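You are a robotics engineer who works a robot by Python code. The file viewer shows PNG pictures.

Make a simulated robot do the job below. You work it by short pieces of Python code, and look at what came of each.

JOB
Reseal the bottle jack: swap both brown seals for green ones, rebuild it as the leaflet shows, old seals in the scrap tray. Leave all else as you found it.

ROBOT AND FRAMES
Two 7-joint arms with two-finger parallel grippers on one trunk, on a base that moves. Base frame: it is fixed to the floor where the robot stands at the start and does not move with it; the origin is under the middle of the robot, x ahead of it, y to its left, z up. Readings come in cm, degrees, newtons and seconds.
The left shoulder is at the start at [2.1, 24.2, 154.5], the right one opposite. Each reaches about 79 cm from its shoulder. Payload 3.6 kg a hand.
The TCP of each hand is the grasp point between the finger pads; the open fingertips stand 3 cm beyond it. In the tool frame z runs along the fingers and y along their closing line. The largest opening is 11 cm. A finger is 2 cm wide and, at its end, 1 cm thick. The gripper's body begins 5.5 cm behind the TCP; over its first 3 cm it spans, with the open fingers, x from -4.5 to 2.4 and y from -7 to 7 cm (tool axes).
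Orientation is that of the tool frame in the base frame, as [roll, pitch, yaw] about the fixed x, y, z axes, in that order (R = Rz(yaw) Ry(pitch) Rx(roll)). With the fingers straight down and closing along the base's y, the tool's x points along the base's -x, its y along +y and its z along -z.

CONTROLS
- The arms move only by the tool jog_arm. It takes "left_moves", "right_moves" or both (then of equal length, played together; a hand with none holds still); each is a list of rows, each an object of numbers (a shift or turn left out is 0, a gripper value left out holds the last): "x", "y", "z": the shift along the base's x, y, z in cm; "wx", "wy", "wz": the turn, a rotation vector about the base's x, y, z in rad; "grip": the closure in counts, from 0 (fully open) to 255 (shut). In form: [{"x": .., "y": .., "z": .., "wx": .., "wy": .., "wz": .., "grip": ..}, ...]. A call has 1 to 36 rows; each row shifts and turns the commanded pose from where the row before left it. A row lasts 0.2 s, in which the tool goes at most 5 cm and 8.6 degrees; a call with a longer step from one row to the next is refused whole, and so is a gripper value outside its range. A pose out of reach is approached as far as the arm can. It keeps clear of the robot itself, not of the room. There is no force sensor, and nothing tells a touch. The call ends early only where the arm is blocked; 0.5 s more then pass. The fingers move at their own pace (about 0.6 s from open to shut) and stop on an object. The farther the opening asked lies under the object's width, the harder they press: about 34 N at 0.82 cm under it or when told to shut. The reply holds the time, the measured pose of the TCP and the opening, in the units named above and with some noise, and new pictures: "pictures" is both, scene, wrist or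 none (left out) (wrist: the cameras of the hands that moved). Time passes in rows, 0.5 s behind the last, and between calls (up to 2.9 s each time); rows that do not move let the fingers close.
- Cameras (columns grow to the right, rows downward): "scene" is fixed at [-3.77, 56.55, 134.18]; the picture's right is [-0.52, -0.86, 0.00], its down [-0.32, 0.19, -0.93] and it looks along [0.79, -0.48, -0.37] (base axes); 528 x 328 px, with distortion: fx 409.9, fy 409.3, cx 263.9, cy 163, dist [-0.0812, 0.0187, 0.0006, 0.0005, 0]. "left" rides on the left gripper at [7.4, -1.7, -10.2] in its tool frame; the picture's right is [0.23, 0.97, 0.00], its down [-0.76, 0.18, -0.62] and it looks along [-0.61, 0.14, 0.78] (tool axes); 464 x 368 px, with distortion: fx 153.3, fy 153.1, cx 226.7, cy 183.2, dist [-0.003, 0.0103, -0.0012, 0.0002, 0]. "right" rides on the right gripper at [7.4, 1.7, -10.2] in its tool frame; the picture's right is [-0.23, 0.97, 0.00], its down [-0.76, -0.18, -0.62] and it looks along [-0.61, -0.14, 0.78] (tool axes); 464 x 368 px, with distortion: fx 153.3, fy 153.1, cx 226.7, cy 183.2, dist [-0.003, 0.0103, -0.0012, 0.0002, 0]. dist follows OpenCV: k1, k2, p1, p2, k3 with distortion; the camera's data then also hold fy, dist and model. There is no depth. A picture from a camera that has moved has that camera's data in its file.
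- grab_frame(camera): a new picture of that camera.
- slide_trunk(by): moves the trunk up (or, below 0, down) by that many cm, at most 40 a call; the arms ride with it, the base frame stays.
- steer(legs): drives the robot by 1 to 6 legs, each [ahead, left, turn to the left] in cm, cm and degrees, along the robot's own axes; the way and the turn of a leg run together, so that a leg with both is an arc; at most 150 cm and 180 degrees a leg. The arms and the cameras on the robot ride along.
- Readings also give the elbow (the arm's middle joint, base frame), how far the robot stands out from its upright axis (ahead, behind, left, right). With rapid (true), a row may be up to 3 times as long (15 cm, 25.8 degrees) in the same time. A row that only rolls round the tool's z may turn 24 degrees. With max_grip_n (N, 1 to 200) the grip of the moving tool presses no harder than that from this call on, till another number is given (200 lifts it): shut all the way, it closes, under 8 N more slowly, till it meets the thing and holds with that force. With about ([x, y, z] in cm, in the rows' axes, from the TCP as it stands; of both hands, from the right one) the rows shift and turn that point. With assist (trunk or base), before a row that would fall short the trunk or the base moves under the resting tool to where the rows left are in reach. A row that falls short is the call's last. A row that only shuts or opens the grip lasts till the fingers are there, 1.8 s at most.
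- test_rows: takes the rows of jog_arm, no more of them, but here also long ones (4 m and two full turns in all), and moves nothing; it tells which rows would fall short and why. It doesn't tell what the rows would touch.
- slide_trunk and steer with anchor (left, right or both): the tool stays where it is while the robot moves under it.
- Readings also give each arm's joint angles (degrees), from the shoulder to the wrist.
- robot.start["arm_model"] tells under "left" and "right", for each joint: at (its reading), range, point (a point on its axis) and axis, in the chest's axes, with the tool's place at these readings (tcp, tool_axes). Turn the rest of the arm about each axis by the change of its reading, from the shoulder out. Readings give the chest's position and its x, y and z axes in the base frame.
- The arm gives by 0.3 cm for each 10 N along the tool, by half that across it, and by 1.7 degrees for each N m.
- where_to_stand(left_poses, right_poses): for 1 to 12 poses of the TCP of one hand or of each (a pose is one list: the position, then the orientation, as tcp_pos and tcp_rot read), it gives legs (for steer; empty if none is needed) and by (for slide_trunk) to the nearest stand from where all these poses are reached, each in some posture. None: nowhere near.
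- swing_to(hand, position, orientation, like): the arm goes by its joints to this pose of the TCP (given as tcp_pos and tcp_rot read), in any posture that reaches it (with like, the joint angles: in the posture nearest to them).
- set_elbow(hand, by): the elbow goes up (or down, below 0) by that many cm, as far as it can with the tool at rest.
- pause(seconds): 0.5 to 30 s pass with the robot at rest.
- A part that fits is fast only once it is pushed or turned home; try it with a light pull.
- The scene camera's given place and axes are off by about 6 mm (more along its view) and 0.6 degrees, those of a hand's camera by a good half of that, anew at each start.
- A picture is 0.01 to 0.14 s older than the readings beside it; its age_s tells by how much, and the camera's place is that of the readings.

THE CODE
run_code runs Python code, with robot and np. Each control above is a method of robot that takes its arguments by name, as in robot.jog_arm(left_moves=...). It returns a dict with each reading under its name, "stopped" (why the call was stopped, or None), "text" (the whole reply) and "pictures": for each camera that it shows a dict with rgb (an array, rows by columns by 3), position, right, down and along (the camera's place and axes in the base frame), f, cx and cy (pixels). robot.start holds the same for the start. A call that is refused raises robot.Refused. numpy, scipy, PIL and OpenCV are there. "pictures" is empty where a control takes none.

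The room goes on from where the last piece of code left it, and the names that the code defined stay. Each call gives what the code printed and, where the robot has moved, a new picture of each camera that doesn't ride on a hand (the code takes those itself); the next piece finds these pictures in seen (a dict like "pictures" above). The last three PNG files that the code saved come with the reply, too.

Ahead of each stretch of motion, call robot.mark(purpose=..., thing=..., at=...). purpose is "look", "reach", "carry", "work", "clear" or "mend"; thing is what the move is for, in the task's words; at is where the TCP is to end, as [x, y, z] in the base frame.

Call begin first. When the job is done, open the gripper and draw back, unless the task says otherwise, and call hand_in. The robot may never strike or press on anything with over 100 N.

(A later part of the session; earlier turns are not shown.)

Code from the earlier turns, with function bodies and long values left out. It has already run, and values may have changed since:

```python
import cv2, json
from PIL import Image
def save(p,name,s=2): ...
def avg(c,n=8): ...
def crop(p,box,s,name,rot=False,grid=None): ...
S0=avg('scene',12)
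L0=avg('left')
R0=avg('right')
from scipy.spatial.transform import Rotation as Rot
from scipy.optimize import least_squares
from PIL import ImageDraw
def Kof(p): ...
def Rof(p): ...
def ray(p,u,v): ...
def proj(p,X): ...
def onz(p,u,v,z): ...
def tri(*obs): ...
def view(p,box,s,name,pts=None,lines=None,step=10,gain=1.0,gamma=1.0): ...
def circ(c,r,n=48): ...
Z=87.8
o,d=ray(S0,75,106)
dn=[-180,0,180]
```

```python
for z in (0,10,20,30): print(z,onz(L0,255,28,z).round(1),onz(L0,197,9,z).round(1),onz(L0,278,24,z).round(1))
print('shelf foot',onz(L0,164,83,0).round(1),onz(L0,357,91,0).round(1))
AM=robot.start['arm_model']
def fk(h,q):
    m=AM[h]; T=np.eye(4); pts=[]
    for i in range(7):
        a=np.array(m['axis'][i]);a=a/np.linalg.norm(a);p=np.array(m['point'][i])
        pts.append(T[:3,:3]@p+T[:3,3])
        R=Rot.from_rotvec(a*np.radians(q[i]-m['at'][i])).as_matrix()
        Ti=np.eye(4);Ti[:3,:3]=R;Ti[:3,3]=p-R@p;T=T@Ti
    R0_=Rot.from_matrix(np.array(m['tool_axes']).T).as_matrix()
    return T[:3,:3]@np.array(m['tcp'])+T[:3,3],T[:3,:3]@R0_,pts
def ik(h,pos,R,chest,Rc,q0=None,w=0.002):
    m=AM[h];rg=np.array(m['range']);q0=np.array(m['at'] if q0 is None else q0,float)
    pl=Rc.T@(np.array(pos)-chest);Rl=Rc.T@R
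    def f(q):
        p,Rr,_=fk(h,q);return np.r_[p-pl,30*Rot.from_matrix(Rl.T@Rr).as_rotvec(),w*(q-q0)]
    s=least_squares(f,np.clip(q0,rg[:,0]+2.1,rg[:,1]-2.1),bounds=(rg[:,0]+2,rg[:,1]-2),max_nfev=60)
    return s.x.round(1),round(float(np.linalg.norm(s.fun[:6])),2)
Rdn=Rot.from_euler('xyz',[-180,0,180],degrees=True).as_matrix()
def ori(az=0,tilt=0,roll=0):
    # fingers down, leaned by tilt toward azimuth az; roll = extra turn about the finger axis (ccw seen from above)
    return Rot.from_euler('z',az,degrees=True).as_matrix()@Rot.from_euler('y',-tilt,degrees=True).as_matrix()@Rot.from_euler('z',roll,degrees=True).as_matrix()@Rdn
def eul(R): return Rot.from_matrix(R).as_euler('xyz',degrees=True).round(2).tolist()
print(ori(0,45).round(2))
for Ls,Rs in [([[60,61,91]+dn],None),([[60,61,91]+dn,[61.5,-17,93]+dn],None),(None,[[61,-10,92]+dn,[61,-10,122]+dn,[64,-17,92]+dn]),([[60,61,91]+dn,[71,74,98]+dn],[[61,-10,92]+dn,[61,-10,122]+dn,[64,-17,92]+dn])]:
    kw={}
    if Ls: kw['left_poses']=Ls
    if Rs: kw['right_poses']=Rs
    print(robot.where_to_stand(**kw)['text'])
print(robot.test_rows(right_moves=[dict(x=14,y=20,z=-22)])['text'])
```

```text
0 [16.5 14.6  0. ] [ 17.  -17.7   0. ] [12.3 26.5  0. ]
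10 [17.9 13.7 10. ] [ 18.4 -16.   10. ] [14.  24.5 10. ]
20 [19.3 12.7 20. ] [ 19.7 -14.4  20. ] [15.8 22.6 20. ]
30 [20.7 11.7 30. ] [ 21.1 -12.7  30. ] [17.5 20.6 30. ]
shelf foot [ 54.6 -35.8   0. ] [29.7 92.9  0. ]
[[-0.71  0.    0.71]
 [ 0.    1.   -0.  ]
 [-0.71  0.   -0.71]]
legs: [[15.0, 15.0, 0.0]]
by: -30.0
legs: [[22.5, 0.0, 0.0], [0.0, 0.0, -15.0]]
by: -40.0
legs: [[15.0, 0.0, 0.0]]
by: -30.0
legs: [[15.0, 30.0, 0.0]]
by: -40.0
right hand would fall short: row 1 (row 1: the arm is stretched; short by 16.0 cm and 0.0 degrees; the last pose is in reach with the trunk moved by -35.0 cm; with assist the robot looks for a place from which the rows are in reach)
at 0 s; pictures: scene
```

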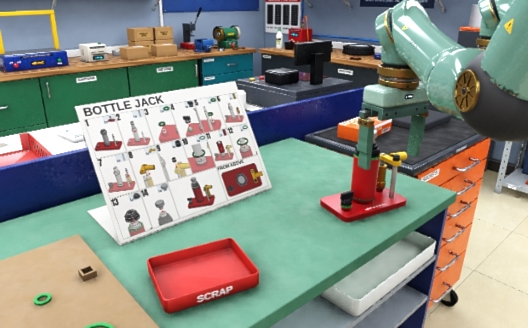

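```python
def best(h,pos,R,chest,Rc,n=4):
    rng=np.random.default_rng(0);m=AM[h];rg=np.array(m['range']);b=None
    q,e=ik(h,pos,R,chest,Rc)
    if e<0.1: return q,e
    b=(q,e)
    for i in range(n):
        q0=np.array(m['at'])+rng.normal(0,35,7)
        q,e=ik(h,pos,R,chest,Rc,q0)
        if e<b[1]: b=(q,e)
        if e<0.1: break
    return b
tests=[('left',[60,61,91.5],ori(0,0),'seal s'),('left',[45,55,90.5],ori(0,50),'seal b'),('left',[63,53,95],ori(),'h1'),('left',[71,74,98],ori(),'h2'),
('left',[61.5,-17,93],ori(),'pump'),('left',[61.5,-17,93],ori(-45,20),'pump t'),('left',[58,-10,91.5],ori(-10,50),'ringlow'),('left',[58,-10,112],ori(-10,50),'ringhi'),('left',[60,-10,110],ori(),'saddle'),('left',[62,-1,92],ori(-60,20,0),'hold'),
('right',[60,-10,122],ori(),'tankhi'),('right',[61.5,-17,93],ori(),'pump'),('right',[58,-10,91.5],ori(-10,50),'ringlow'),('right',[58,-10,112],ori(-10,50),'ringhi'),('right',[53,33,96],ori(),'tray'),('right',[55,15,91],ori(),'free'),('right',[63,53,95],ori(),'h1')]
for bx,by,hd,z in [(17,3,10,130),(17,3,10,125),(16,10,10,128),(18,0,10,124)]:
    Rc=Rot.from_euler('z',hd,degrees=True).as_matrix();ch=np.array([bx,by,z])
    print(bx,by,hd,z,[(h[0]+':'+n,best(h,p,R,ch,Rc)[1]) for h,p,R,n in tests])
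```

```text
17 3 10 130 [('l:seal s', 0.01), ('l:seal b', 0.0), ('l:h1', 0.0), ('l:h2', 12.05), ('l:pump', 9.71), ('l:pump t', 4.77), ('l:ringlow', 0.0), ('l:ringhi', 0.0), ('l:saddle', 2.72), ('l:hold', 0.0), ('r:tankhi', 15.81), ('r:pump', 0.0), ('r:ringlow', 2.5), ('r:ringhi', 0.14), ('r:tray', 14.03), ('r:free', 1.44), ('r:h1', 34.01)]
17 3 10 125 [('l:seal s', 0.0), ('l:seal b', 0.0), ('l:h1', 0.0), ('l:h2', 11.38), ('l:pump', 9.14), ('l:pump t', 4.15), ('l:ringlow', 0.0), ('l:ringhi', 0.0), ('l:saddle', 2.78), ('l:hold', 0.0), ('r:tankhi', 8.51), ('r:pump', 0.91), ('r:ringlow', 0.94), ('r:ringhi', 0.74), ('r:tray', 12.81), ('r:free', 0.0), ('r:h1', 33.33)]
16 10 10 128 [('l:seal s', 0.0), ('l:seal b', 0.0), ('l:h1', 0.0), ('l:h2', 8.82), ('l:pump', 15.15), ('l:pump t', 10.4), ('l:ringlow', 3.22), ('l:ringhi', 3.23), ('l:saddle', 8.4), ('l:hold', 0.0), ('r:tankhi', 11.18), ('r:pump', 0.0), ('r:ringlow', 0.0), ('r:ringhi', 2.28), ('r:tray', 7.28), ('r:free', 0.0), ('r:h1', 27.63)]
18 0 10 124 [('l:seal s', 0.0), ('l:seal b', 0.0), ('l:h1', 0.0), ('l:h2', 12.32), ('l:pump', 6.41), ('l:pump t', 1.33), ('l:ringlow', 0.0), ('l:ringhi', 0.0), ('l:saddle', 0.19), ('l:hold', 0.0), ('r:tankhi', 10.82), ('r:pump', 2.38), ('r:ringlow', 1.98), ('r:ringhi', 0.0), ('r:tray', 15.43), ('r:free', 0.86), ('r:h1', 35.83)]
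at 0 s; pictures: none, as the robot has not moved
```

```python
import time
def rv(a,t):
    K=np.array([[0,-a[2],a[1]],[a[2],0,-a[0]],[-a[1],a[0],0]]);return np.eye(3)+np.sin(t)*K+(1-np.cos(t))*K@K
AX={h:[np.array(a)/np.linalg.norm(a) for a in AM[h]['axis']] for h in AM}
PT={h:np.array(AM[h]['point']) for h in AM}
RT={h:Rot.from_matrix(np.array(AM[h]['tool_axes']).T).as_matrix() for h in AM}
def fkj(h,q):
    R=np.eye(3);t=np.zeros(3);P=[];A=[]
    for i in range(7):
        P.append(R@PT[h][i]+t);A.append(R@AX[h][i])
        Ri=rv(AX[h][i],np.radians(q[i]-AM[h]['at'][i]));t=R@(PT[h][i]-Ri@PT[h][i])+t;R=R@Ri
    p=R@np.array(AM[h]['tcp'])+t;P=np.array(P);A=np.array(A)
    return p,R@RT[h],P,np.r_[np.cross(A,p-P).T,30*A.T]
def ik(h,pos,R,chest,Rc,q0=None,it=80):
    rg=np.array(AM[h]['range']);lo,hi=rg[:,0]+3,rg[:,1]-3;q=np.clip(np.array(AM[h]['at'] if q0 is None else q0,float),lo,hi)
    pl=Rc.T@(np.array(pos)-chest);Rl=Rc.T@R
    for k in range(it):
        p,Rr,P,J=fkj(h,q);e=np.r_[pl-p,30*cv2.Rodrigues(Rl@Rr.T)[0].ravel()]
        n=np.linalg.norm(e)
        if n<0.01:break
        e=e*min(1,10/n);m=np.ones(7)
        for _ in range(3):
            Jm=J*m;dq=Jm.T@np.linalg.solve(Jm@Jm.T+2*np.eye(6),e)
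            bad=((q<=lo+1e-6)&(dq<0))|((q>=hi-1e-6)&(dq>0))
            if not bad.any():break
            m[bad]=0
        q=np.clip(q+np.degrees(dq),lo,hi)
    return q.round(1),round(float(n),2)
def best(h,pos,R,chest,Rc,n=12):
    rng=np.random.default_rng(0);b=ik(h,pos,R,chest,Rc)
    for i in range(n):
        if b[1]<0.1:break
        c=ik(h,pos,R,chest,Rc,np.array(AM[h]['at'])+rng.normal(0,45,7))
        if c[1]<b[1]: b=c
    return b
Rc=Rot.from_euler('z',10,degrees=True).as_matrix();ch=np.array([17,3,128.])
t=time.time()
for h,p,R,n in tests:
    q,e=ik(h,p,R,ch,Rc);q2,e2=best(h,p,R,ch,Rc)
    print(h,n,q,e,'|',q2 if e>0.1 else '',e2,(ch+Rc@fkj(h,q2)[2][3]).round(0))
print(time.time()-t)
```

```text
left seal s [  53.4   28.9   -8.2   33.1   57.8 -107.4    4.6] 0.01 |  0.01 [ 36.  46. 114.]
left seal b [-35.3  62.5   6.4 106.1  57.6 -21.3  11.8] 0.0 |  0.0 [  4.  54. 115.]
left h1 [  48.9   22.3   -6.2   51.8   64.1 -126.2   25.4] 0.0 |  0.0 [ 36.  43. 111.]
left h2 [ 93.5  26.3 -23.5  15.2  39.9 -78.5 -20.2] 44.6 | [ 99.6  19.2 -35.    5.   48.4 -68.4 -30.9] 30.13 [ 42.  41. 135.]
left pump [  59.7  -20.   -84.9   35.4   94.9 -112.2  109. ] 29.64 | [  95.6  -20.  -144.    45.8  140.7  -60.7   98.5] 16.36 [ 45.  20. 128.]
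left pump t [ 49.9 -20.  -64.   49.8  54.9 -92.7  48. ] 14.66 | [  28.2  -20.   -39.    50.4   38.6 -110.6   35.4] 4.95 [ 32.  18. 104.]
left ringlow [ 25.6 -16.8 -71.   74.6   1.3 -81.9  81.9] 0.0 |  0.0 [ 30.  18. 102.]
left ringhi [  51.7  -20.   -69.9   93.8   44.5 -123.5  101. ] 0.0 |  0.0 [ 40.  18. 111.]
left saddle [  85.8  -20.   -75.7   50.1  111.7 -115.5  107.2] 10.92 | [  64.9  -20.   -56.1   73.1  120.8 -161.   136.1] 6.93 [ 43.  19. 117.]
left hold [  38.8  -11.7  -47.8   69.3   59.9 -102.    12.6] 0.0 |  0.0 [ 36.  22. 106.]
right tankhi [142.5 -20.  144.   92.7  15.4  92.  123.7] 9.69 | [142.5 -20.  144.   92.7  15.4  92.  123.7] 9.69 [ 41.  -8. 150.]
right pump [ 22.4 -16.7  21.5 103.6  82.9 160.8  91.3] 0.0 |  0.0 [ 36. -10. 101.]
right ringlow [-16.2 -20.   -2.7 124.4 133.4  69.9 169. ] 2.38 | [-16.2 -20.   -2.7 124.4 133.4  69.9 169. ] 2.38 [ 16. -11.  99.]
right ringhi [  9.8 -20.  -16.1 141.   91.6 128.4 137.5] 0.92 | [  9.8 -20.  -16.1 141.   91.6 128.4 137.5] 0.92 [ 29.  -8. 100.]
right tray [ 39.4 -20.  -47.1  78.5 128.  161.  169. ] 13.99 | [ 39.4 -20.  -47.1  78.5 128.  161.  169. ] 13.99 [ 40.  -5. 107.]
right free [ 25.9 -20.  -31.6  78.1 121.7 143.4 169. ] 0.96 | [ 25.9 -20.  -31.6  78.1 121.7 143.4 169. ] 0.96 [ 36.  -6. 103.]
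right h1 [ 49.3 -20.  -39.2  61.6 161.  127.6 169. ] 34.31 | [ 49.3 -20.  -39.2  61.6 161.  127.6 169. ] 34.31 [ 44.  -4. 111.]
6.710632562637329
at 0 s; pictures: none, as the robot has not moved
```

```python
tests=[('left',[60,-10,110],ori(0,0,-40),'saddle'),('left',[60,-10,114],ori(0,0,-40),'saddle up'),('left',[63,53,93],ori(0,0,20),'h1'),('left',[61,0,91],ori(-70,35,0),'hold'),
('left',[58,-10,91.5],ori(-15,50),'ringlow'),('left',[58,-10,111],ori(-15,50),'ringhi'),('left',[45,55,90.5],ori(20,50),'seal b'),('left',[60,61,91.5],ori(0,0,20),'seal s'),
('right',[60,-10,106],ori(0,0,30),'nut'),('right',[60,-10,113],ori(0,0,30),'nuthi'),('right',[60,-10,119],ori(0,0,30),'tankhi'),('right',[61.5,-17,98],ori(0,0,90),'pump'),('right',[61.5,-18.5,92.5],ori(90,30,0),'sealtilt'),('right',[72,-25,91],ori(0,0,30),'store'),('right',[57,-28,91],ori(0,0,30),'store2')]
for bx,by,hd,z in [(19,-8,0,132),(19,-8,10,132),(19,-3,0,132),(19,-3,-10,132),(19,-8,0,138)]:
    Rc=Rot.from_euler('z',hd,degrees=True).as_matrix();ch=np.array([bx,by,z])
    print(bx,by,hd,z,[(h[0]+':'+n,e) for h,p,R,n in tests for e in [best(h,p,R,ch,Rc,5)[1]] if e>0.1])
```

```text
19 -8 0 132 [('l:seal s', 4.23), ('r:nuthi', 3.16), ('r:tankhi', 6.72)]
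19 -8 10 132 [('l:h1', 2.94), ('l:seal s', 9.68), ('r:nut', 0.17), ('r:nuthi', 4.87), ('r:tankhi', 8.69)]
19 -3 0 132 [('r:nuthi', 4.18), ('r:tankhi', 7.9)]
19 -3 -10 132 [('r:nuthi', 2.32), ('r:tankhi', 5.77)]
19 -8 0 138 [('l:h1', 1.46), ('l:seal s', 5.9), ('r:tankhi', 3.16)]
at 0 s; pictures: none, as the robot has not moved
```

```python
S0=avg('scene',30)
src=np.float32([[74.7,105.6],[235.2,80.8],[271.3,187.8],[120.3,245]])
W,H=1640,1200
Hm=cv2.getPerspectiveTransform(src,np.float32([[0,0],[W,0],[W,H],[0,H]]))
w=cv2.warpPerspective(S0['rgb'],Hm,(W,H),flags=cv2.INTER_LANCZOS4)
Image.fromarray(w).save('a.png')
```

```text
at 0 s; pictures: a.png
```

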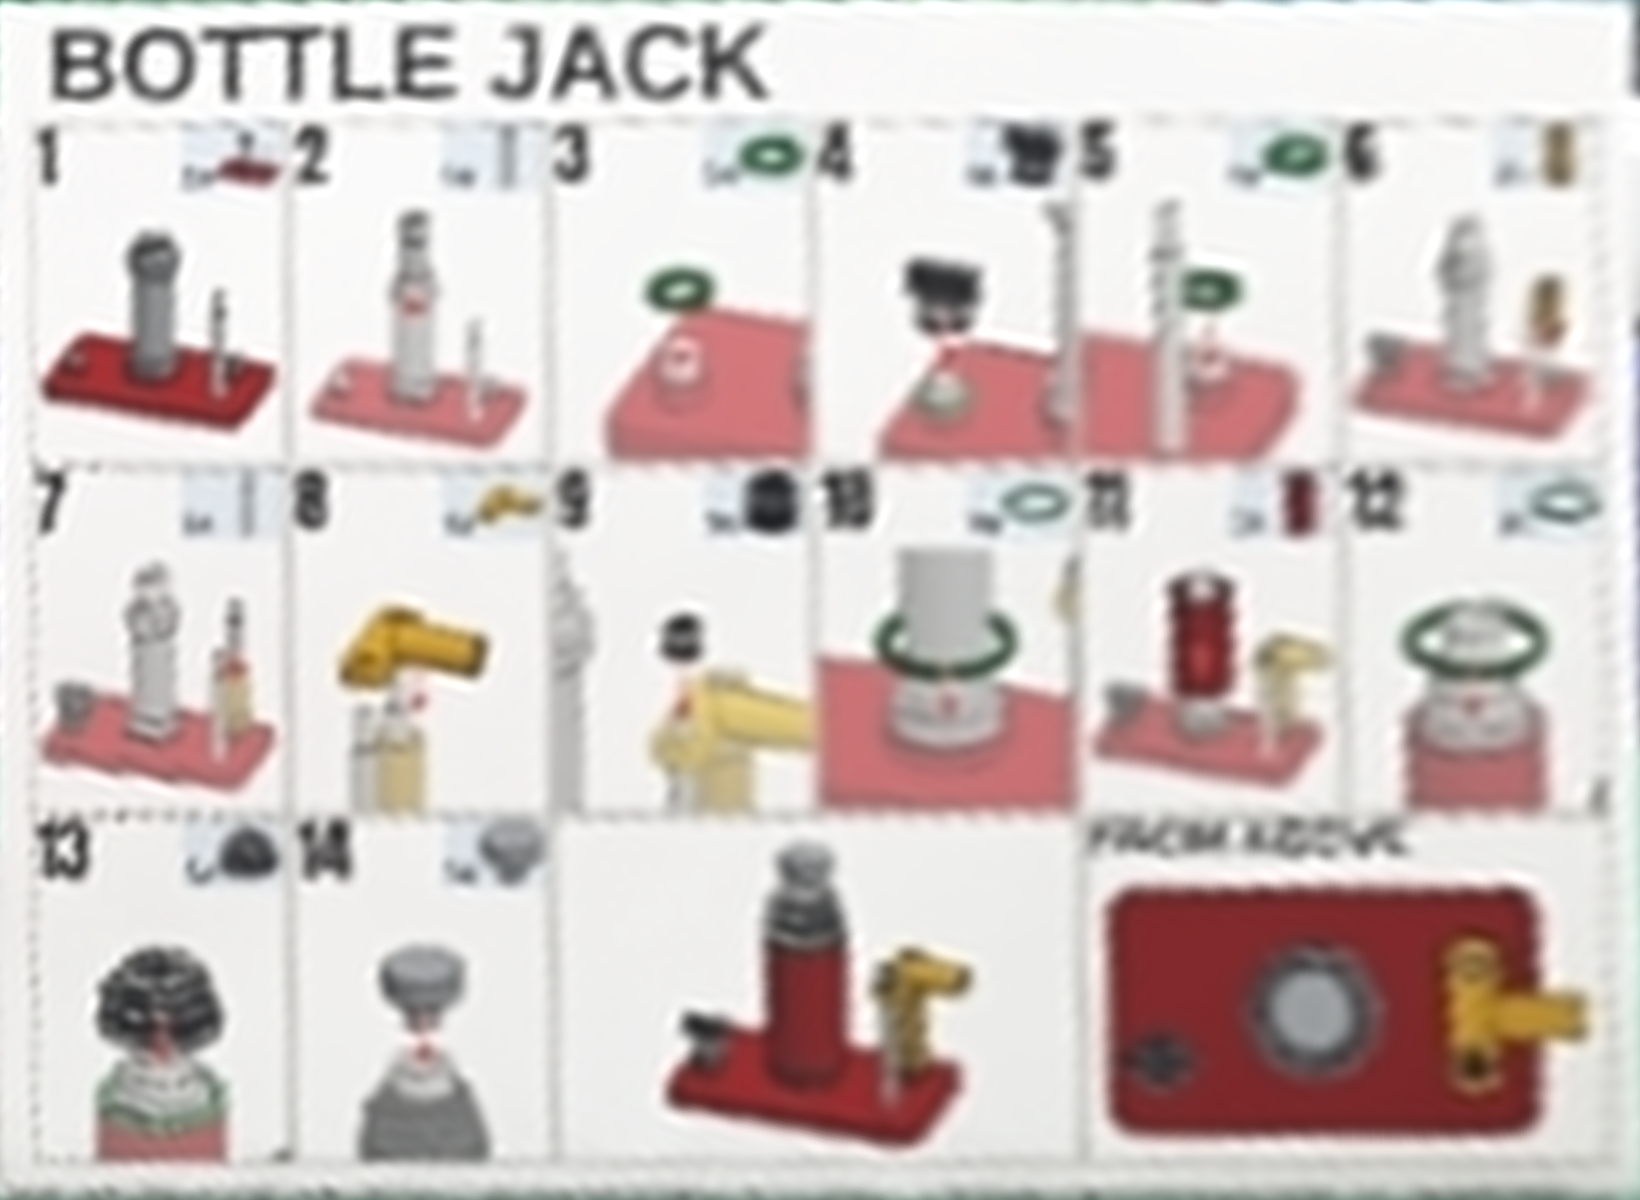

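```python
robot.mark(purpose='reach',thing='bottle jack',at=[56,0,112])
r=robot.slide_trunk(by=-19,anchor='both'); print(r['text'])
```

```text
t: 0.8
left_tcp_pos: [40.81, 4.21, 111.83]
left_tcp_rot: [-180.0, -0.1, 180.0]
left_grip_width: 10.99
left_joint angles: [21.5, -9.5, -26.4, 81.2, 49.6, -131.7, 76.5]
left_elbow: [15.59, 18.0, 126.58]
left hand out of reach, approached as far as the arm can: row 1
right_tcp_pos: [46.03, -30.47, 114.81]
right_tcp_rot: [-180.0, 0.0, 180.0]
right_grip_width: 11.03
right_joint angles: [27.6, -5.4, 18.3, 83.4, 113.9, 137.9, 109.2]
right_elbow: [18.59, -22.01, 127.32]
trunk travel left (down, up): [-65.4, 10.9]
robot x, y, heading: [-0.01, 0.26, 0.0]
stands out: [51.5, 27.0, 30.3, 37.4]
chest position: [0.15, -0.12, 154.08]
chest axes: [[1.0, 0.0, -0.0031], [0.0, 1.0, 0.0001], [0.0031, -0.0001, 1.0]]
at 1 s; pictures: scene
```

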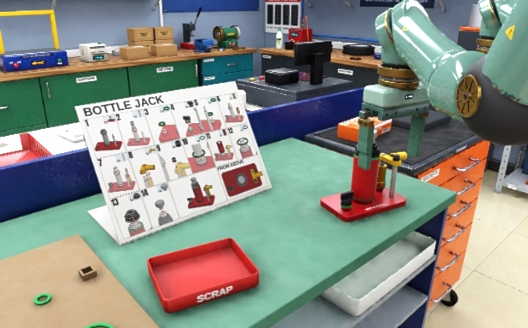

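```python
for mv in [dict(z=3),dict(z=10),dict(z=19),dict(x=5,y=10,z=10),dict(y=15),dict(x=10,z=5)]:
    print(mv,robot.test_rows(left_moves=[mv])['text'])
for mv in [dict(z=3),dict(z=10),dict(z=19)]:
    print(mv,robot.test_rows(right_moves=[mv])['text'])
for z in (154,150,145,140,135):
    print(z,ik('left',[40.8,4.2,111.8],Rdn,np.array([0.2,0,z]),np.eye(3)),ik('right',[46,-30.5,114.8],Rdn,np.array([0.2,0,z]),np.eye(3)))
```

```text
{'z': 3} every row is in reach
{'z': 10} every row is in reach
{'z': 19} every row is in reach
{'x': 5, 'y': 10, 'z': 10} every row is in reach
{'y': 15} every row is in reach
{'x': 10, 'z': 5} every row is in reach
{'z': 3} every row is in reach
{'z': 10} every row is in reach
{'z': 19} right hand would fall short: row 1 (row 1: joint 5, 6 at its end (1 is at the shoulder); short by 1.3 cm and 0.0 degrees; another posture of the arm reaches the last pose; with assist the robot looks for a place from which the rows are in reach)
154 (array([  21.2,   -9.4,  -26.7,   81.4,   49.7, -131.7,   76.7]), 0.0) (array([ 27.5,  -5.4,  18.5,  83.4, 113.9, 137.9, 109. ]), 0.0)
150 (array([  20.9,  -13.9,  -21.9,   87. ,   53.3, -145.3,   81.7]), 0.01) (array([ 28.6,  -1.7,  13.5,  88.2, 105. , 155.3,  98.8]), 0.0)
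145 (array([  21.7,  -20. ,  -16.8,   91.7,   58.6, -161. ,   88.7]), 0.82) (array([ 38.2, -16.1,  30.3,  92.6,  74.3, 161. ,  74.5]), 0.0)
140 (array([  24.2,  -20. ,  -17.6,   93.2,   59.6, -161. ,   89.6]), 4.42) (array([ 46.9, -20. ,  37.1,  92.7,  63.1, 161. ,  67.2]), 1.45)
135 (array([  27.9,  -20. ,  -18.1,   93.3,   61.3, -161. ,   91. ]), 7.9) (array([ 56.4, -20. ,  42.3,  88.8,  55.2, 161. ,  63. ]), 3.67)
at 1 s; pictures: scene
```

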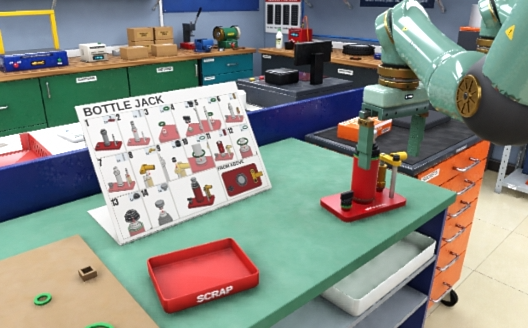

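```python
robot.mark(purpose='reach',thing='bottle jack',at=[56,1.2,112])
r=robot.steer(legs=[[15,-3,0]]); print(r['text'])
ST=r
L1=avg('left');R1=avg('right');S1=avg('scene')
view(L1,(0,0,464,260),3,'a.png',step=20);view(R1,(0,0,464,368),3,'b.png',step=20)
```

```text
t: 3.9
left_tcp_pos: [55.98, 1.11, 111.87]
left_tcp_rot: [-180.0, 0.0, 179.9]
left_grip_width: 10.99
left_joint angles: [23.7, -5.7, -31.6, 81.1, 55.5, -131.1, 80.9]
left_elbow: [31.8, 16.44, 126.38]
right_tcp_pos: [61.14, -33.44, 114.76]
right_tcp_rot: [-180.0, 0.0, 179.9]
right_grip_width: 11.03
right_joint angles: [27.6, -5.3, 18.3, 83.4, 113.8, 138.2, 109.1]
right_elbow: [34.23, -25.12, 127.4]
trunk travel left (down, up): [-65.3, 11.0]
robot x, y, heading: [14.86, -2.93, -0.1]
stands out: [51.5, 30.8, 30.0, 37.4]
chest position: [15.15, -3.08, 154.04]
chest axes: [[1.0, -0.0015, -0.0027], [0.0015, 1.0, 0.0], [0.0027, 0.0, 1.0]]
at 4 s; pictures: scene, a.png, b.png
```

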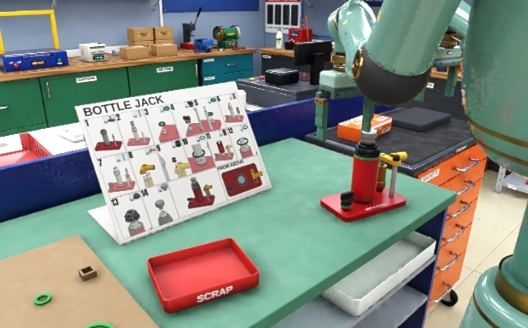

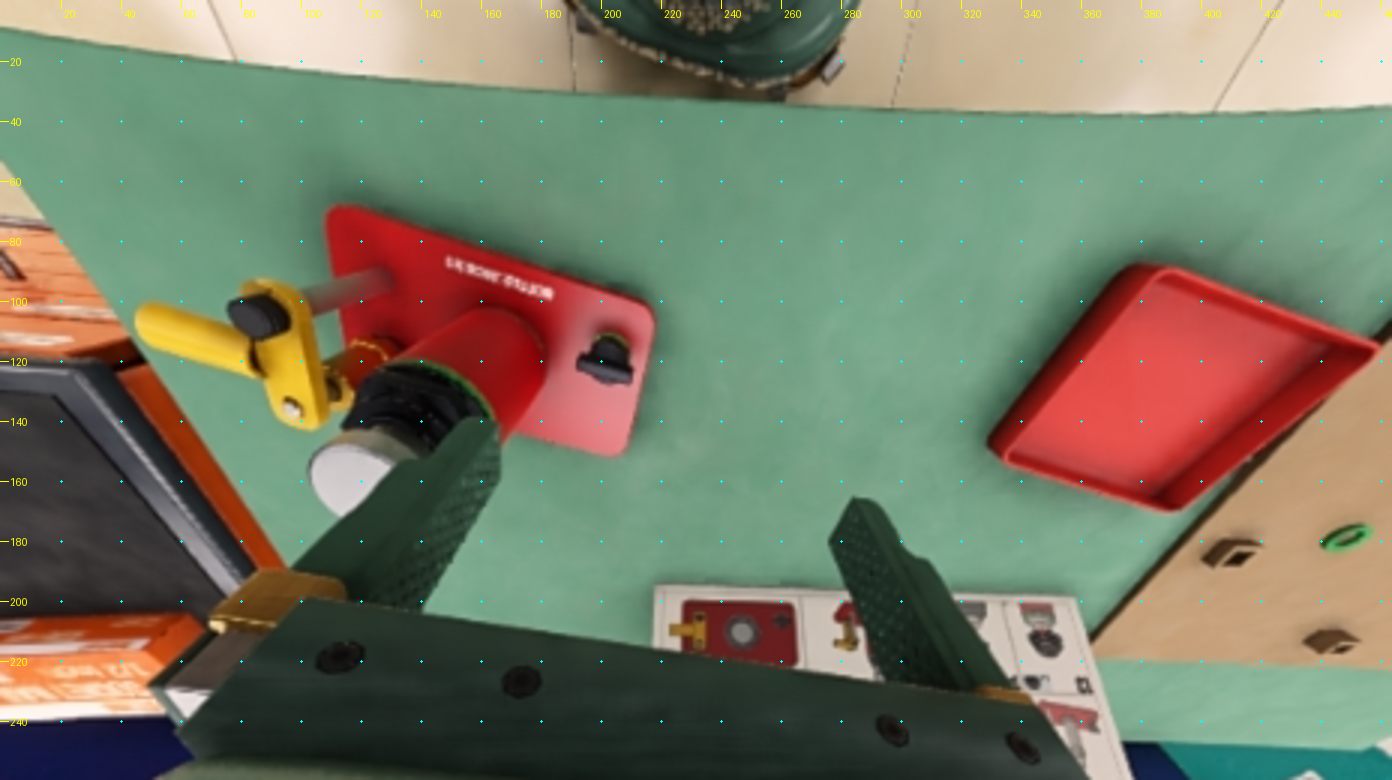

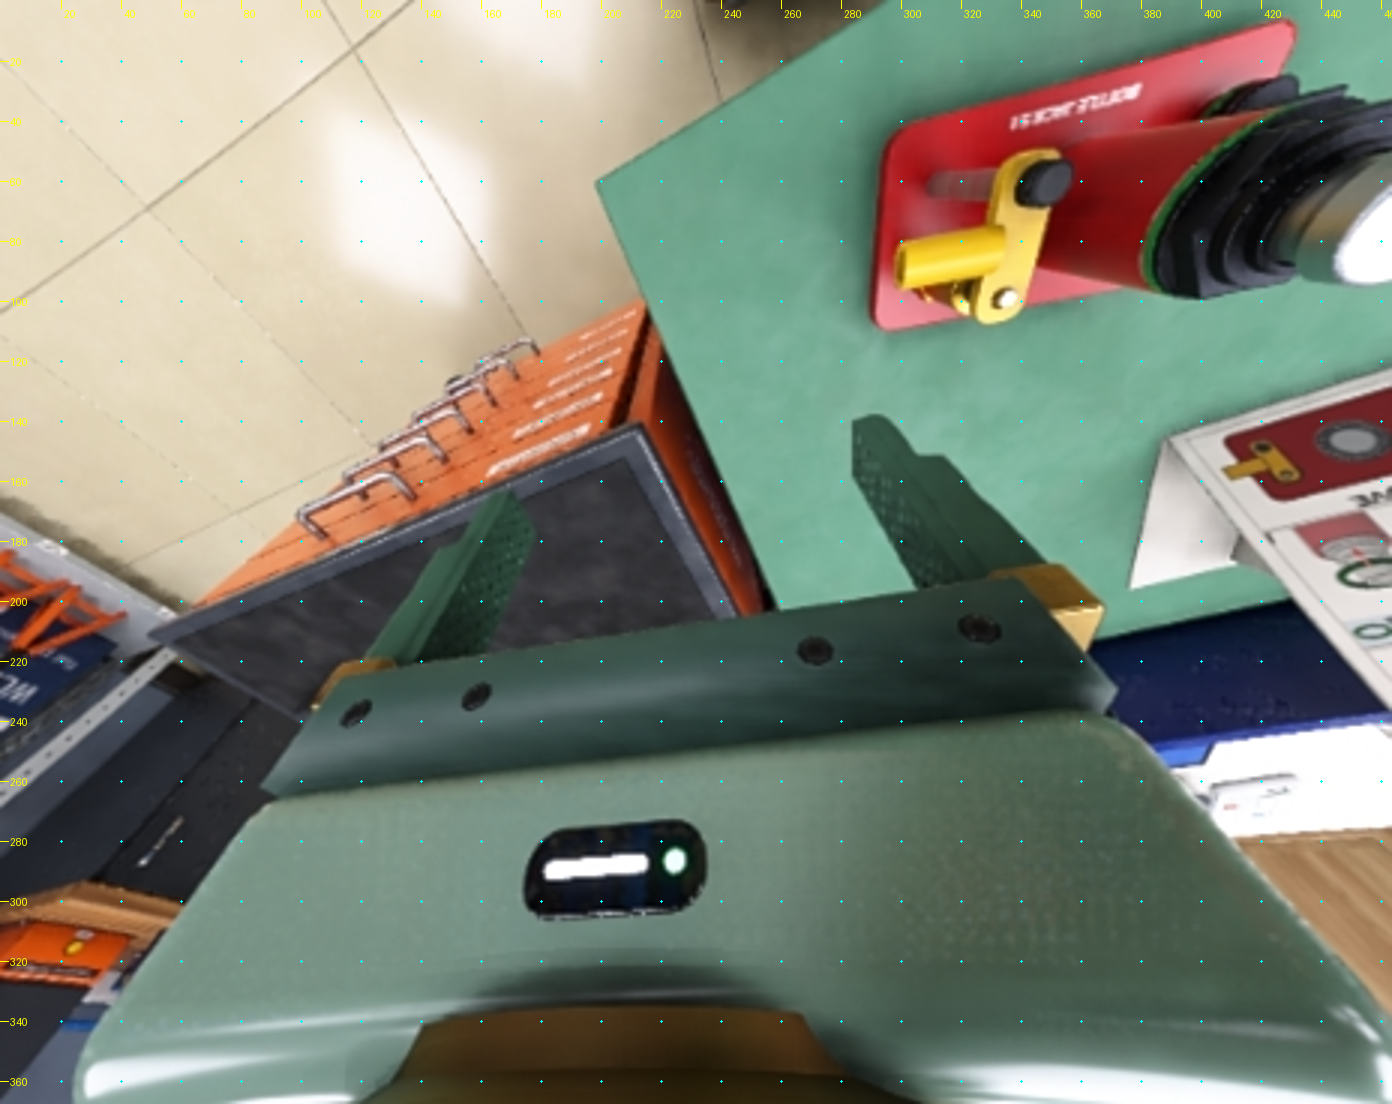

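```python
view(L1,(40,60,230,180),8,'a.png',gamma=0.7);view(R1,(285,0,464,120),8,'b.png',gamma=0.7);view(S1,(315,115,415,228),11,'c.png',gamma=0.7)
print(L1['position'],R1['position'])
```

```text
[ 48.73  -0.65 122.06] [ 53.68 -31.81 125.06]
at 4 s; pictures: a.png, b.png, c.png
```

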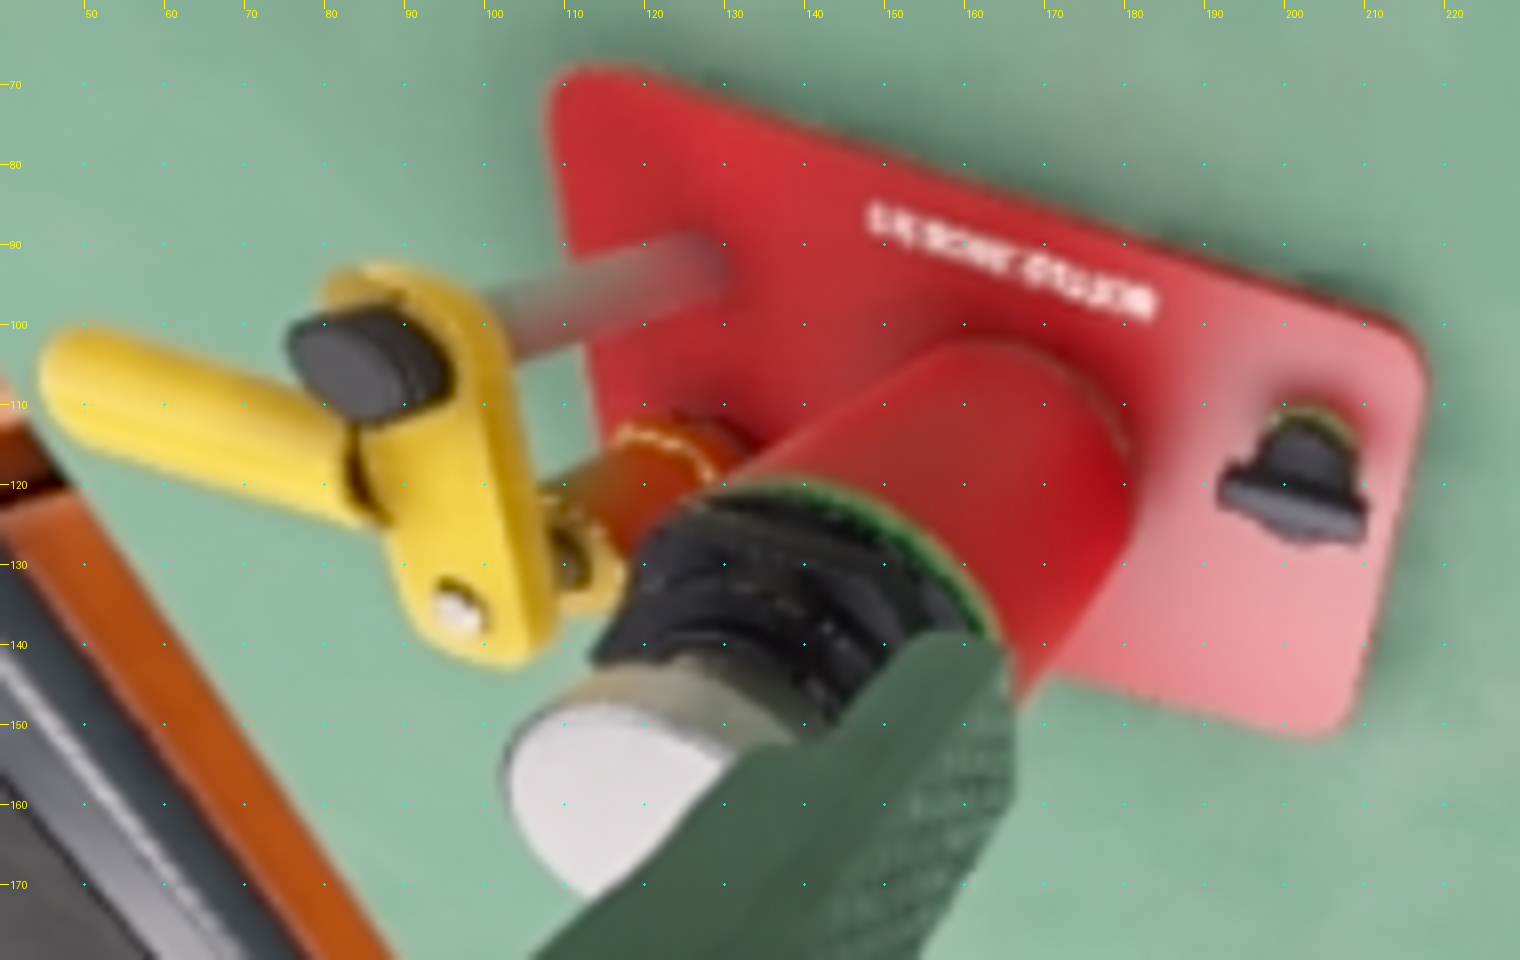

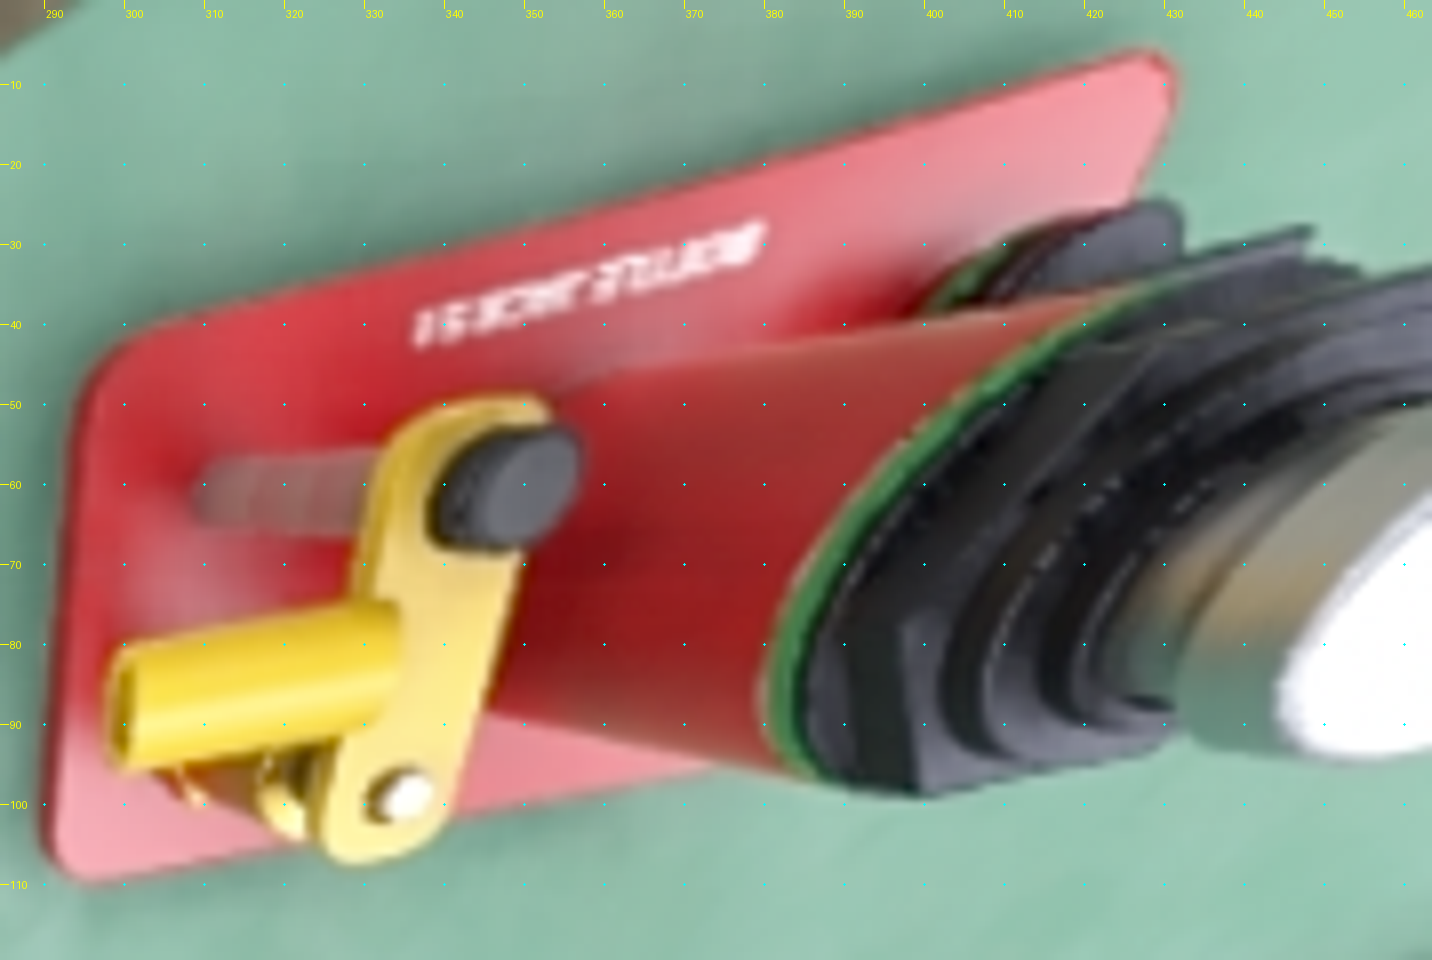

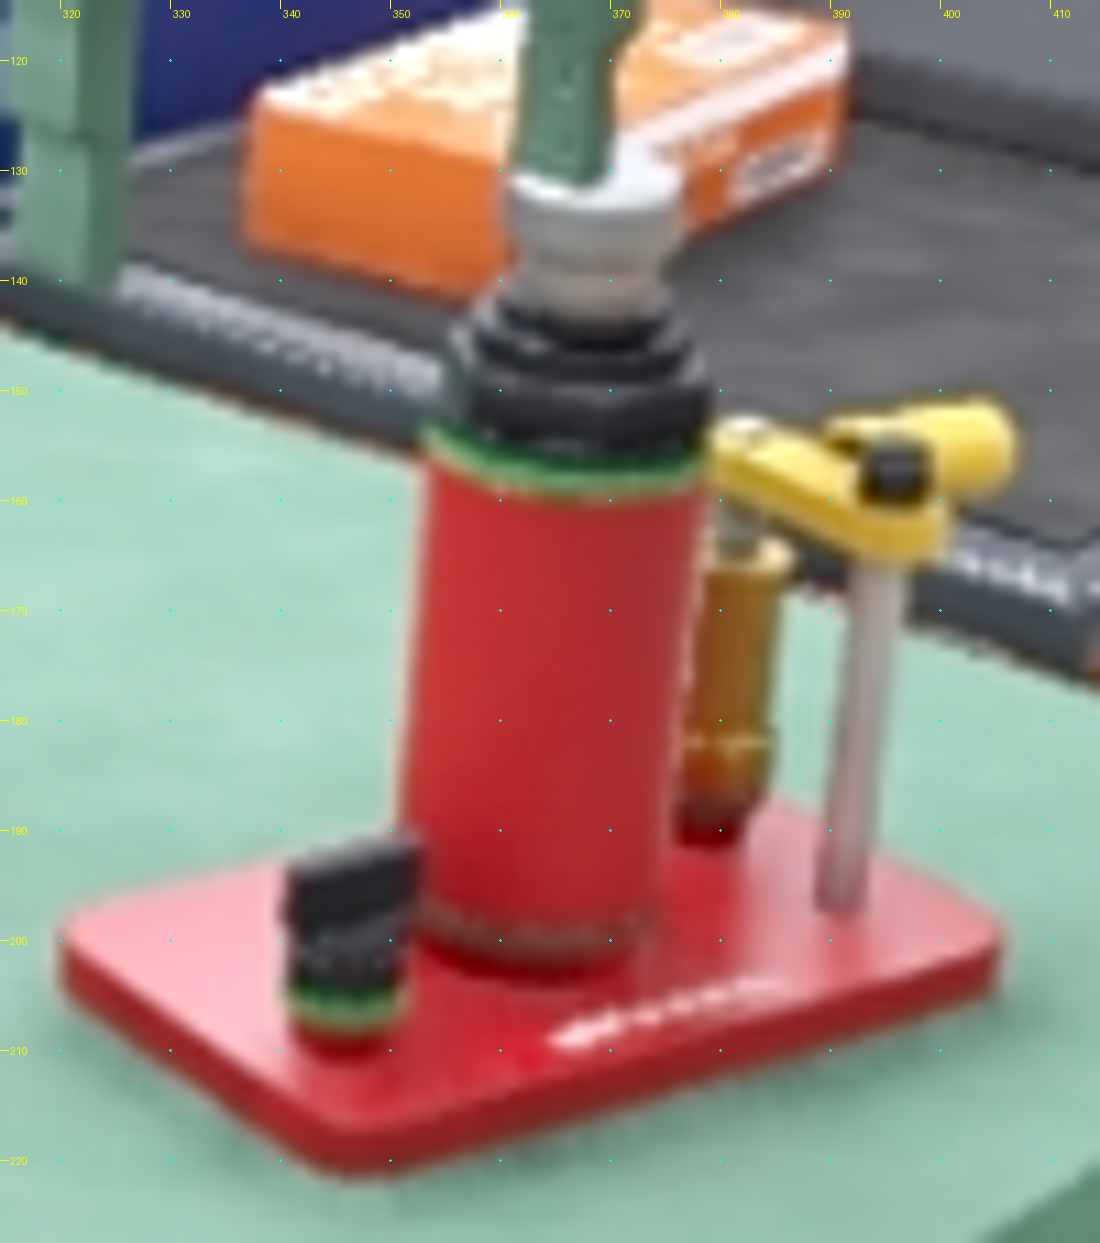

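```python
rs=[robot.grab_frame(camera='left') for i in range(10)]
print(rs[0].keys())
print(np.std([r['pictures']['left']['position'] for r in rs],0),np.std([r['pictures']['left']['along'] for r in rs],0))
if 'left_tcp_pos' in rs[0]: print(np.std([r['left_tcp_pos'] for r in rs],0),np.mean([r['left_tcp_pos'] for r in rs],0),[r['left_tcp_rot'] for r in rs],[r['left_grip_width'] for r in rs])
def toolcam(p,pos,rot):
    R=Rot.from_euler('xyz',rot,degrees=True).as_matrix();q=dict(p)
    q['position']=R.T@(p['position']-np.array(pos))
    for k in('right','down','along'): q[k]=R.T@p[k]
    return q
tl=toolcam(L1,ST['left_tcp_pos'],ST['left_tcp_rot']);tr=toolcam(R1,ST['right_tcp_pos'],ST['right_tcp_rot'])
for t in(tl,tr): print([np.round(t[k],3) for k in('position','right','down','along')])
def fing(w):
    L=[]
    for s in(-1,1):
        y=s*w/2;L.append(np.array([[1,y,-5.5],[1,y,3],[-1,y,3],[-1,y,-5.5]]));L.append(np.array([[1,y,3],[1,y+s,3],[1,y+s,0]]))
    L.append(np.array([[2.4,y,-5.5] for y in np.linspace(-7,7,15)]))
    return L
view(tl,(40,120,380,290),5,'a.png',lines=fing(11),gamma=0.6);view(tr,(80,120,420,290),5,'b.png',lines=fing(11),gamma=0.6)
```

```text
dict_keys(['stopped', 'text', 'taken', 'pictures'])
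[7.10542736e-15 1.11022302e-16 2.84217094e-14] [1.11022302e-16 2.77555756e-17 1.11022302e-16]
[array([  7.247,  -1.773, -10.19 ]), array([ 0.228,  0.974, -0.001]), array([-0.761,  0.177, -0.624]), array([-0.608,  0.143,  0.781])]
[array([  7.463,   1.617, -10.3  ]), array([-0.226,  0.974,  0.001]), array([-0.763, -0.176, -0.623]), array([-0.606, -0.141,  0.783])]
at 4 s; pictures: a.png, b.png
```

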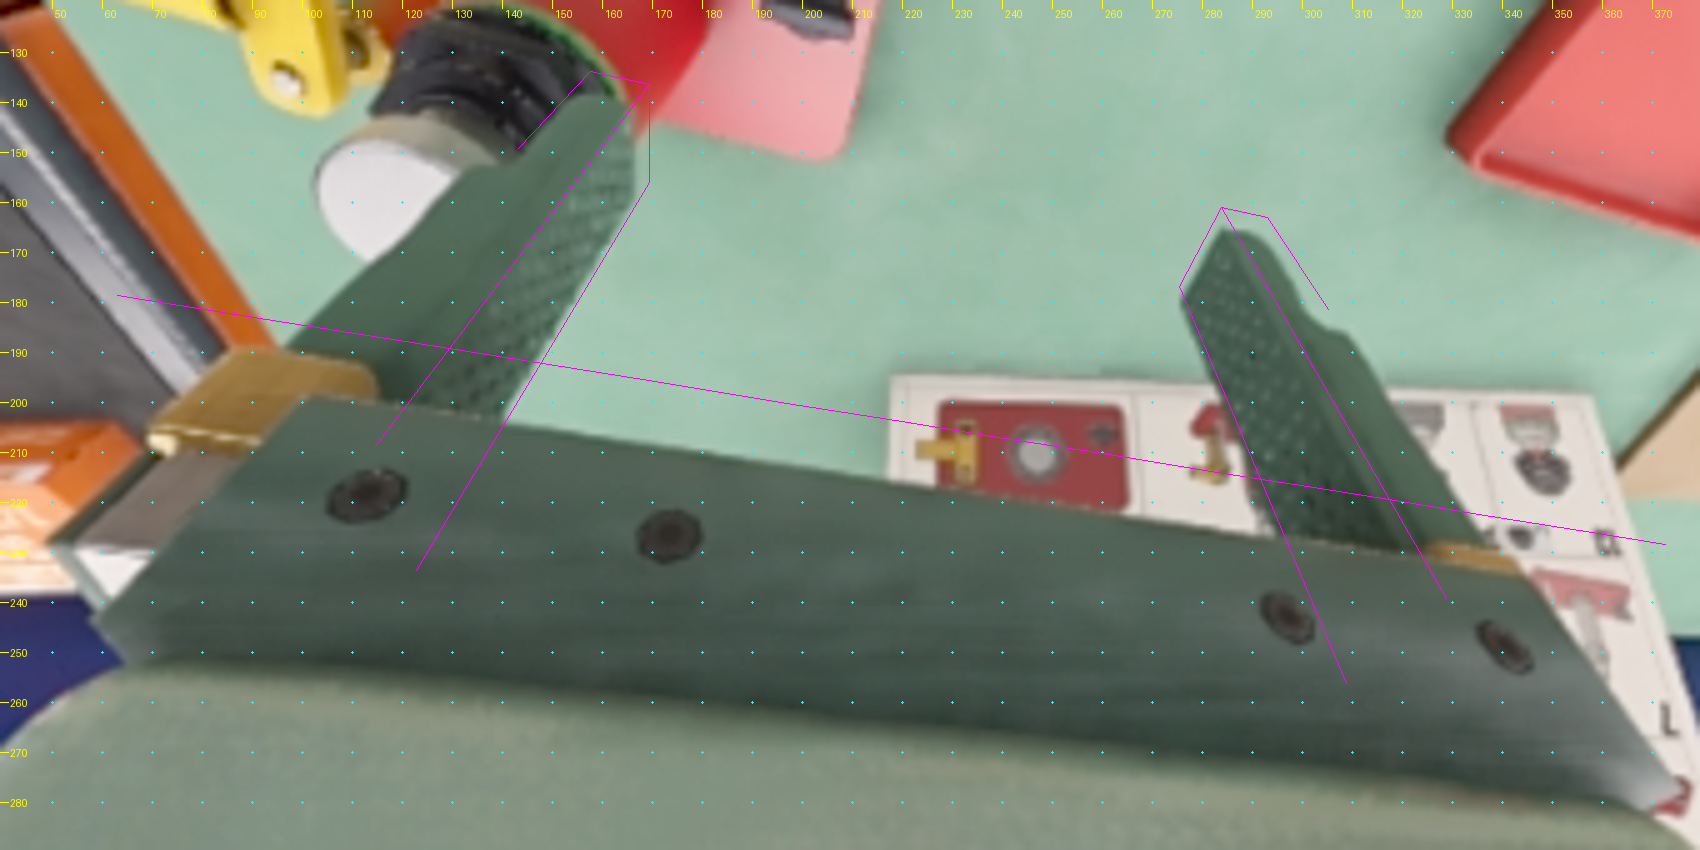

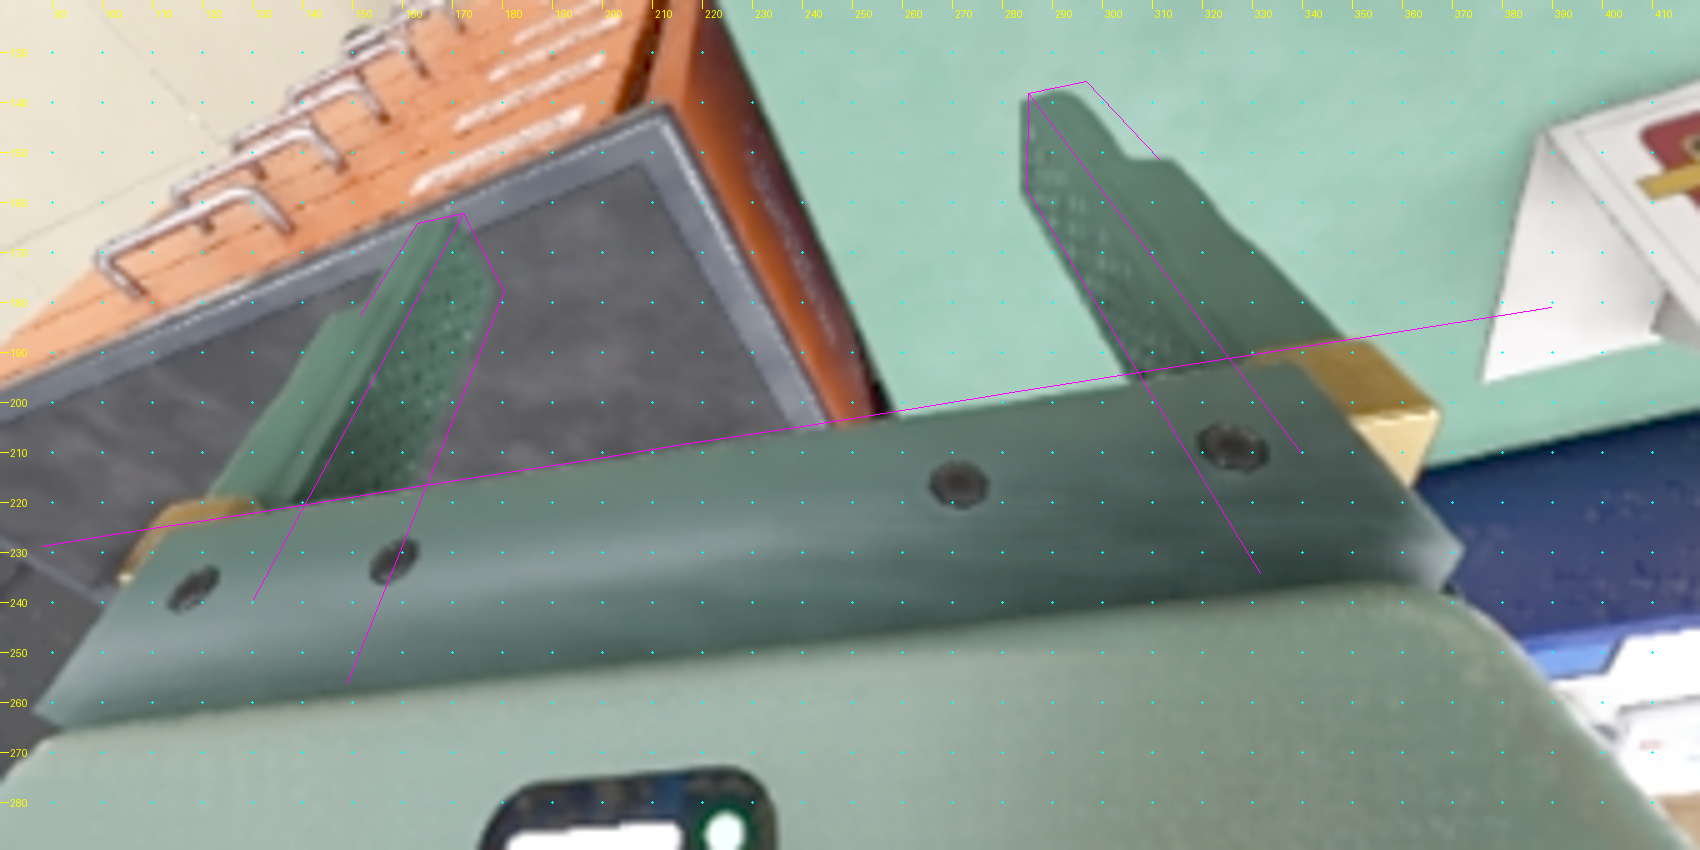

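```python
from scipy.ndimage import map_coordinates, gaussian_filter
def Rrpy(r): return Rot.from_euler('xyz',r,degrees=True).as_matrix()
def orth(M):
    U,s,Vt=np.linalg.svd(M);return U@Vt
NOM={'left':(np.array([7.35,-1.72,-10.22]),orth(np.array([[0.2275,0.9738,0],[-0.7611,0.178,-0.6237],[-0.6075,0.1419,0.7815]]))),
     'right':(np.array([7.38,1.72,-10.22]),orth(np.array([[-0.2275,0.9738,0],[-0.7611,-0.178,-0.6237],[-0.6075,-0.1419,0.7815]]))),
     'scene':(np.array(S0['position']),Rof(S0))}
CAL={c:np.zeros(6) for c in NOM}
def tag(p,c,st=None):
    p['cam']=c
    if c=='scene': p['tp']=np.zeros(3);p['tR']=np.eye(3)
    else: p['tp']=np.array(st[c+'_tcp_pos'],float);p['tR']=Rrpy(st[c+'_tcp_rot']);p['w']=st[c+'_grip_width']
    p['f32']=p['rgb'].astype(float)
    return upd(p)
def upd(p,cal=None,tool=False):
    d=CAL[p['cam']] if cal is None else cal
    t,R=NOM[p['cam']];t=t+d[:3];R=R@cv2.Rodrigues(np.radians(d[3:6]))[0].T
    q=dict(p) if (cal is not None or tool) else p
    if not tool: t=p['tp']+p['tR']@t;R=R@p['tR'].T
    q['position']=t;q['right'],q['down'],q['along']=R;return q
def Rof(p): return np.array([p['right'],p['down'],p['along']],float)
tag(S0,'scene');tag(S1,'scene');tag(L0,'left',robot.start);tag(R0,'right',robot.start);tag(L1,'left',ST);tag(R1,'right',ST)
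def findedge(p,uv,n,ch,pol,rad=2.5,mins=4):
    F=p['f32']@np.array(ch,float);s=np.arange(-rad-1,rad+1.001,0.1);out=[]
    from scipy.ndimage import spline_filter
    Fs=spline_filter(gaussian_filter(F,0.5))
    for a,b in zip(uv,n):
        P=a+s[:,None]*b
        if P[:,0].min()<1 or P[:,1].min()<1 or P[:,0].max()>F.shape[1]-2 or P[:,1].max()>F.shape[0]-2: out.append([np.nan]*2);continue
        tt=np.array([-b[1],b[0]])
        f=sum(map_coordinates(Fs,[(P+k*tt)[:,1],(P+k*tt)[:,0]],prefilter=False) for k in(-.6,0,.6))/3
        g=(f[10:]-f[:-10]);g=g*pol if pol else np.abs(g);ss=s[5:-5]
        i=5+np.argmax(g[5:-5])
        if g[i]<mins or i<=5 or i>=len(g)-6: out.append([np.nan]*2);continue
        j=slice(max(i-5,0),i+6);c=np.polyfit(ss[j]-ss[i],g[j],2);o=np.clip(-c[1]/(2*c[0]),-.5,.5) if c[0]<0 else 0
        out.append(a+(ss[i]+o)*b)
    return np.array(out)
def blob(p,u,v,r,ch,thr=0.5):
    F=p['f32']@np.array(ch,float);yy,xx=np.mgrid[:F.shape[0],:F.shape[1]];m=(xx-u)**2+(yy-v)**2<r*r
    hi=np.percentile(F[m],92);lo=np.percentile(F[m],15);w=np.clip((F-lo)/(hi-lo)*3-1,0,1)*m
    return np.array([(w*xx).sum(),(w*yy).sum()])/w.sum()
SCR={'left':[blob(L0,u,v,12,[0,-1,0]) for u,v in[(113,218.7),(173.4,226.7),(297,243.2),(340.5,249)]],
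     'right':[blob(R0,u,v,12,[0,-1,0]) for u,v in[(118.3,237.3),(158.3,232),(271.3,216.4),(326,209)]]}
print(SCR)
a=view(L0,(135,130,180,205),12,None,step=5,gamma=.7);b=view(L1,(268,158,313,233),12,None,step=5,gamma=.7)
c=view(R0,(145,155,190,230),12,None,step=5,gamma=.7);d=view(R1,(275,130,320,205),12,None,step=5,gamma=.7)
def hcat(ims,name):
    o=Image.new('RGB',(sum(i.width for i in ims),max(i.height for i in ims)));x=0
    for i in ims:o.paste(i,(x,0));x+=i.width
    o.save(name)
hcat([a,b],'a.png');hcat([c,d],'b.png')
```

```text
{'left': [array([113.03338789, 218.8101473 ]), array([173.38282784, 226.8805212 ]), array([296.9588015 , 243.75318352]), array([339.8675253, 248.8675253])], 'right': [array([118.44372154, 236.20082412]), array([158.38583974, 230.71240395]), array([271.42501846, 216.57049794]), array([326.11212815, 210.1784897 ])]}
at 4 s; pictures: a.png, b.png
```

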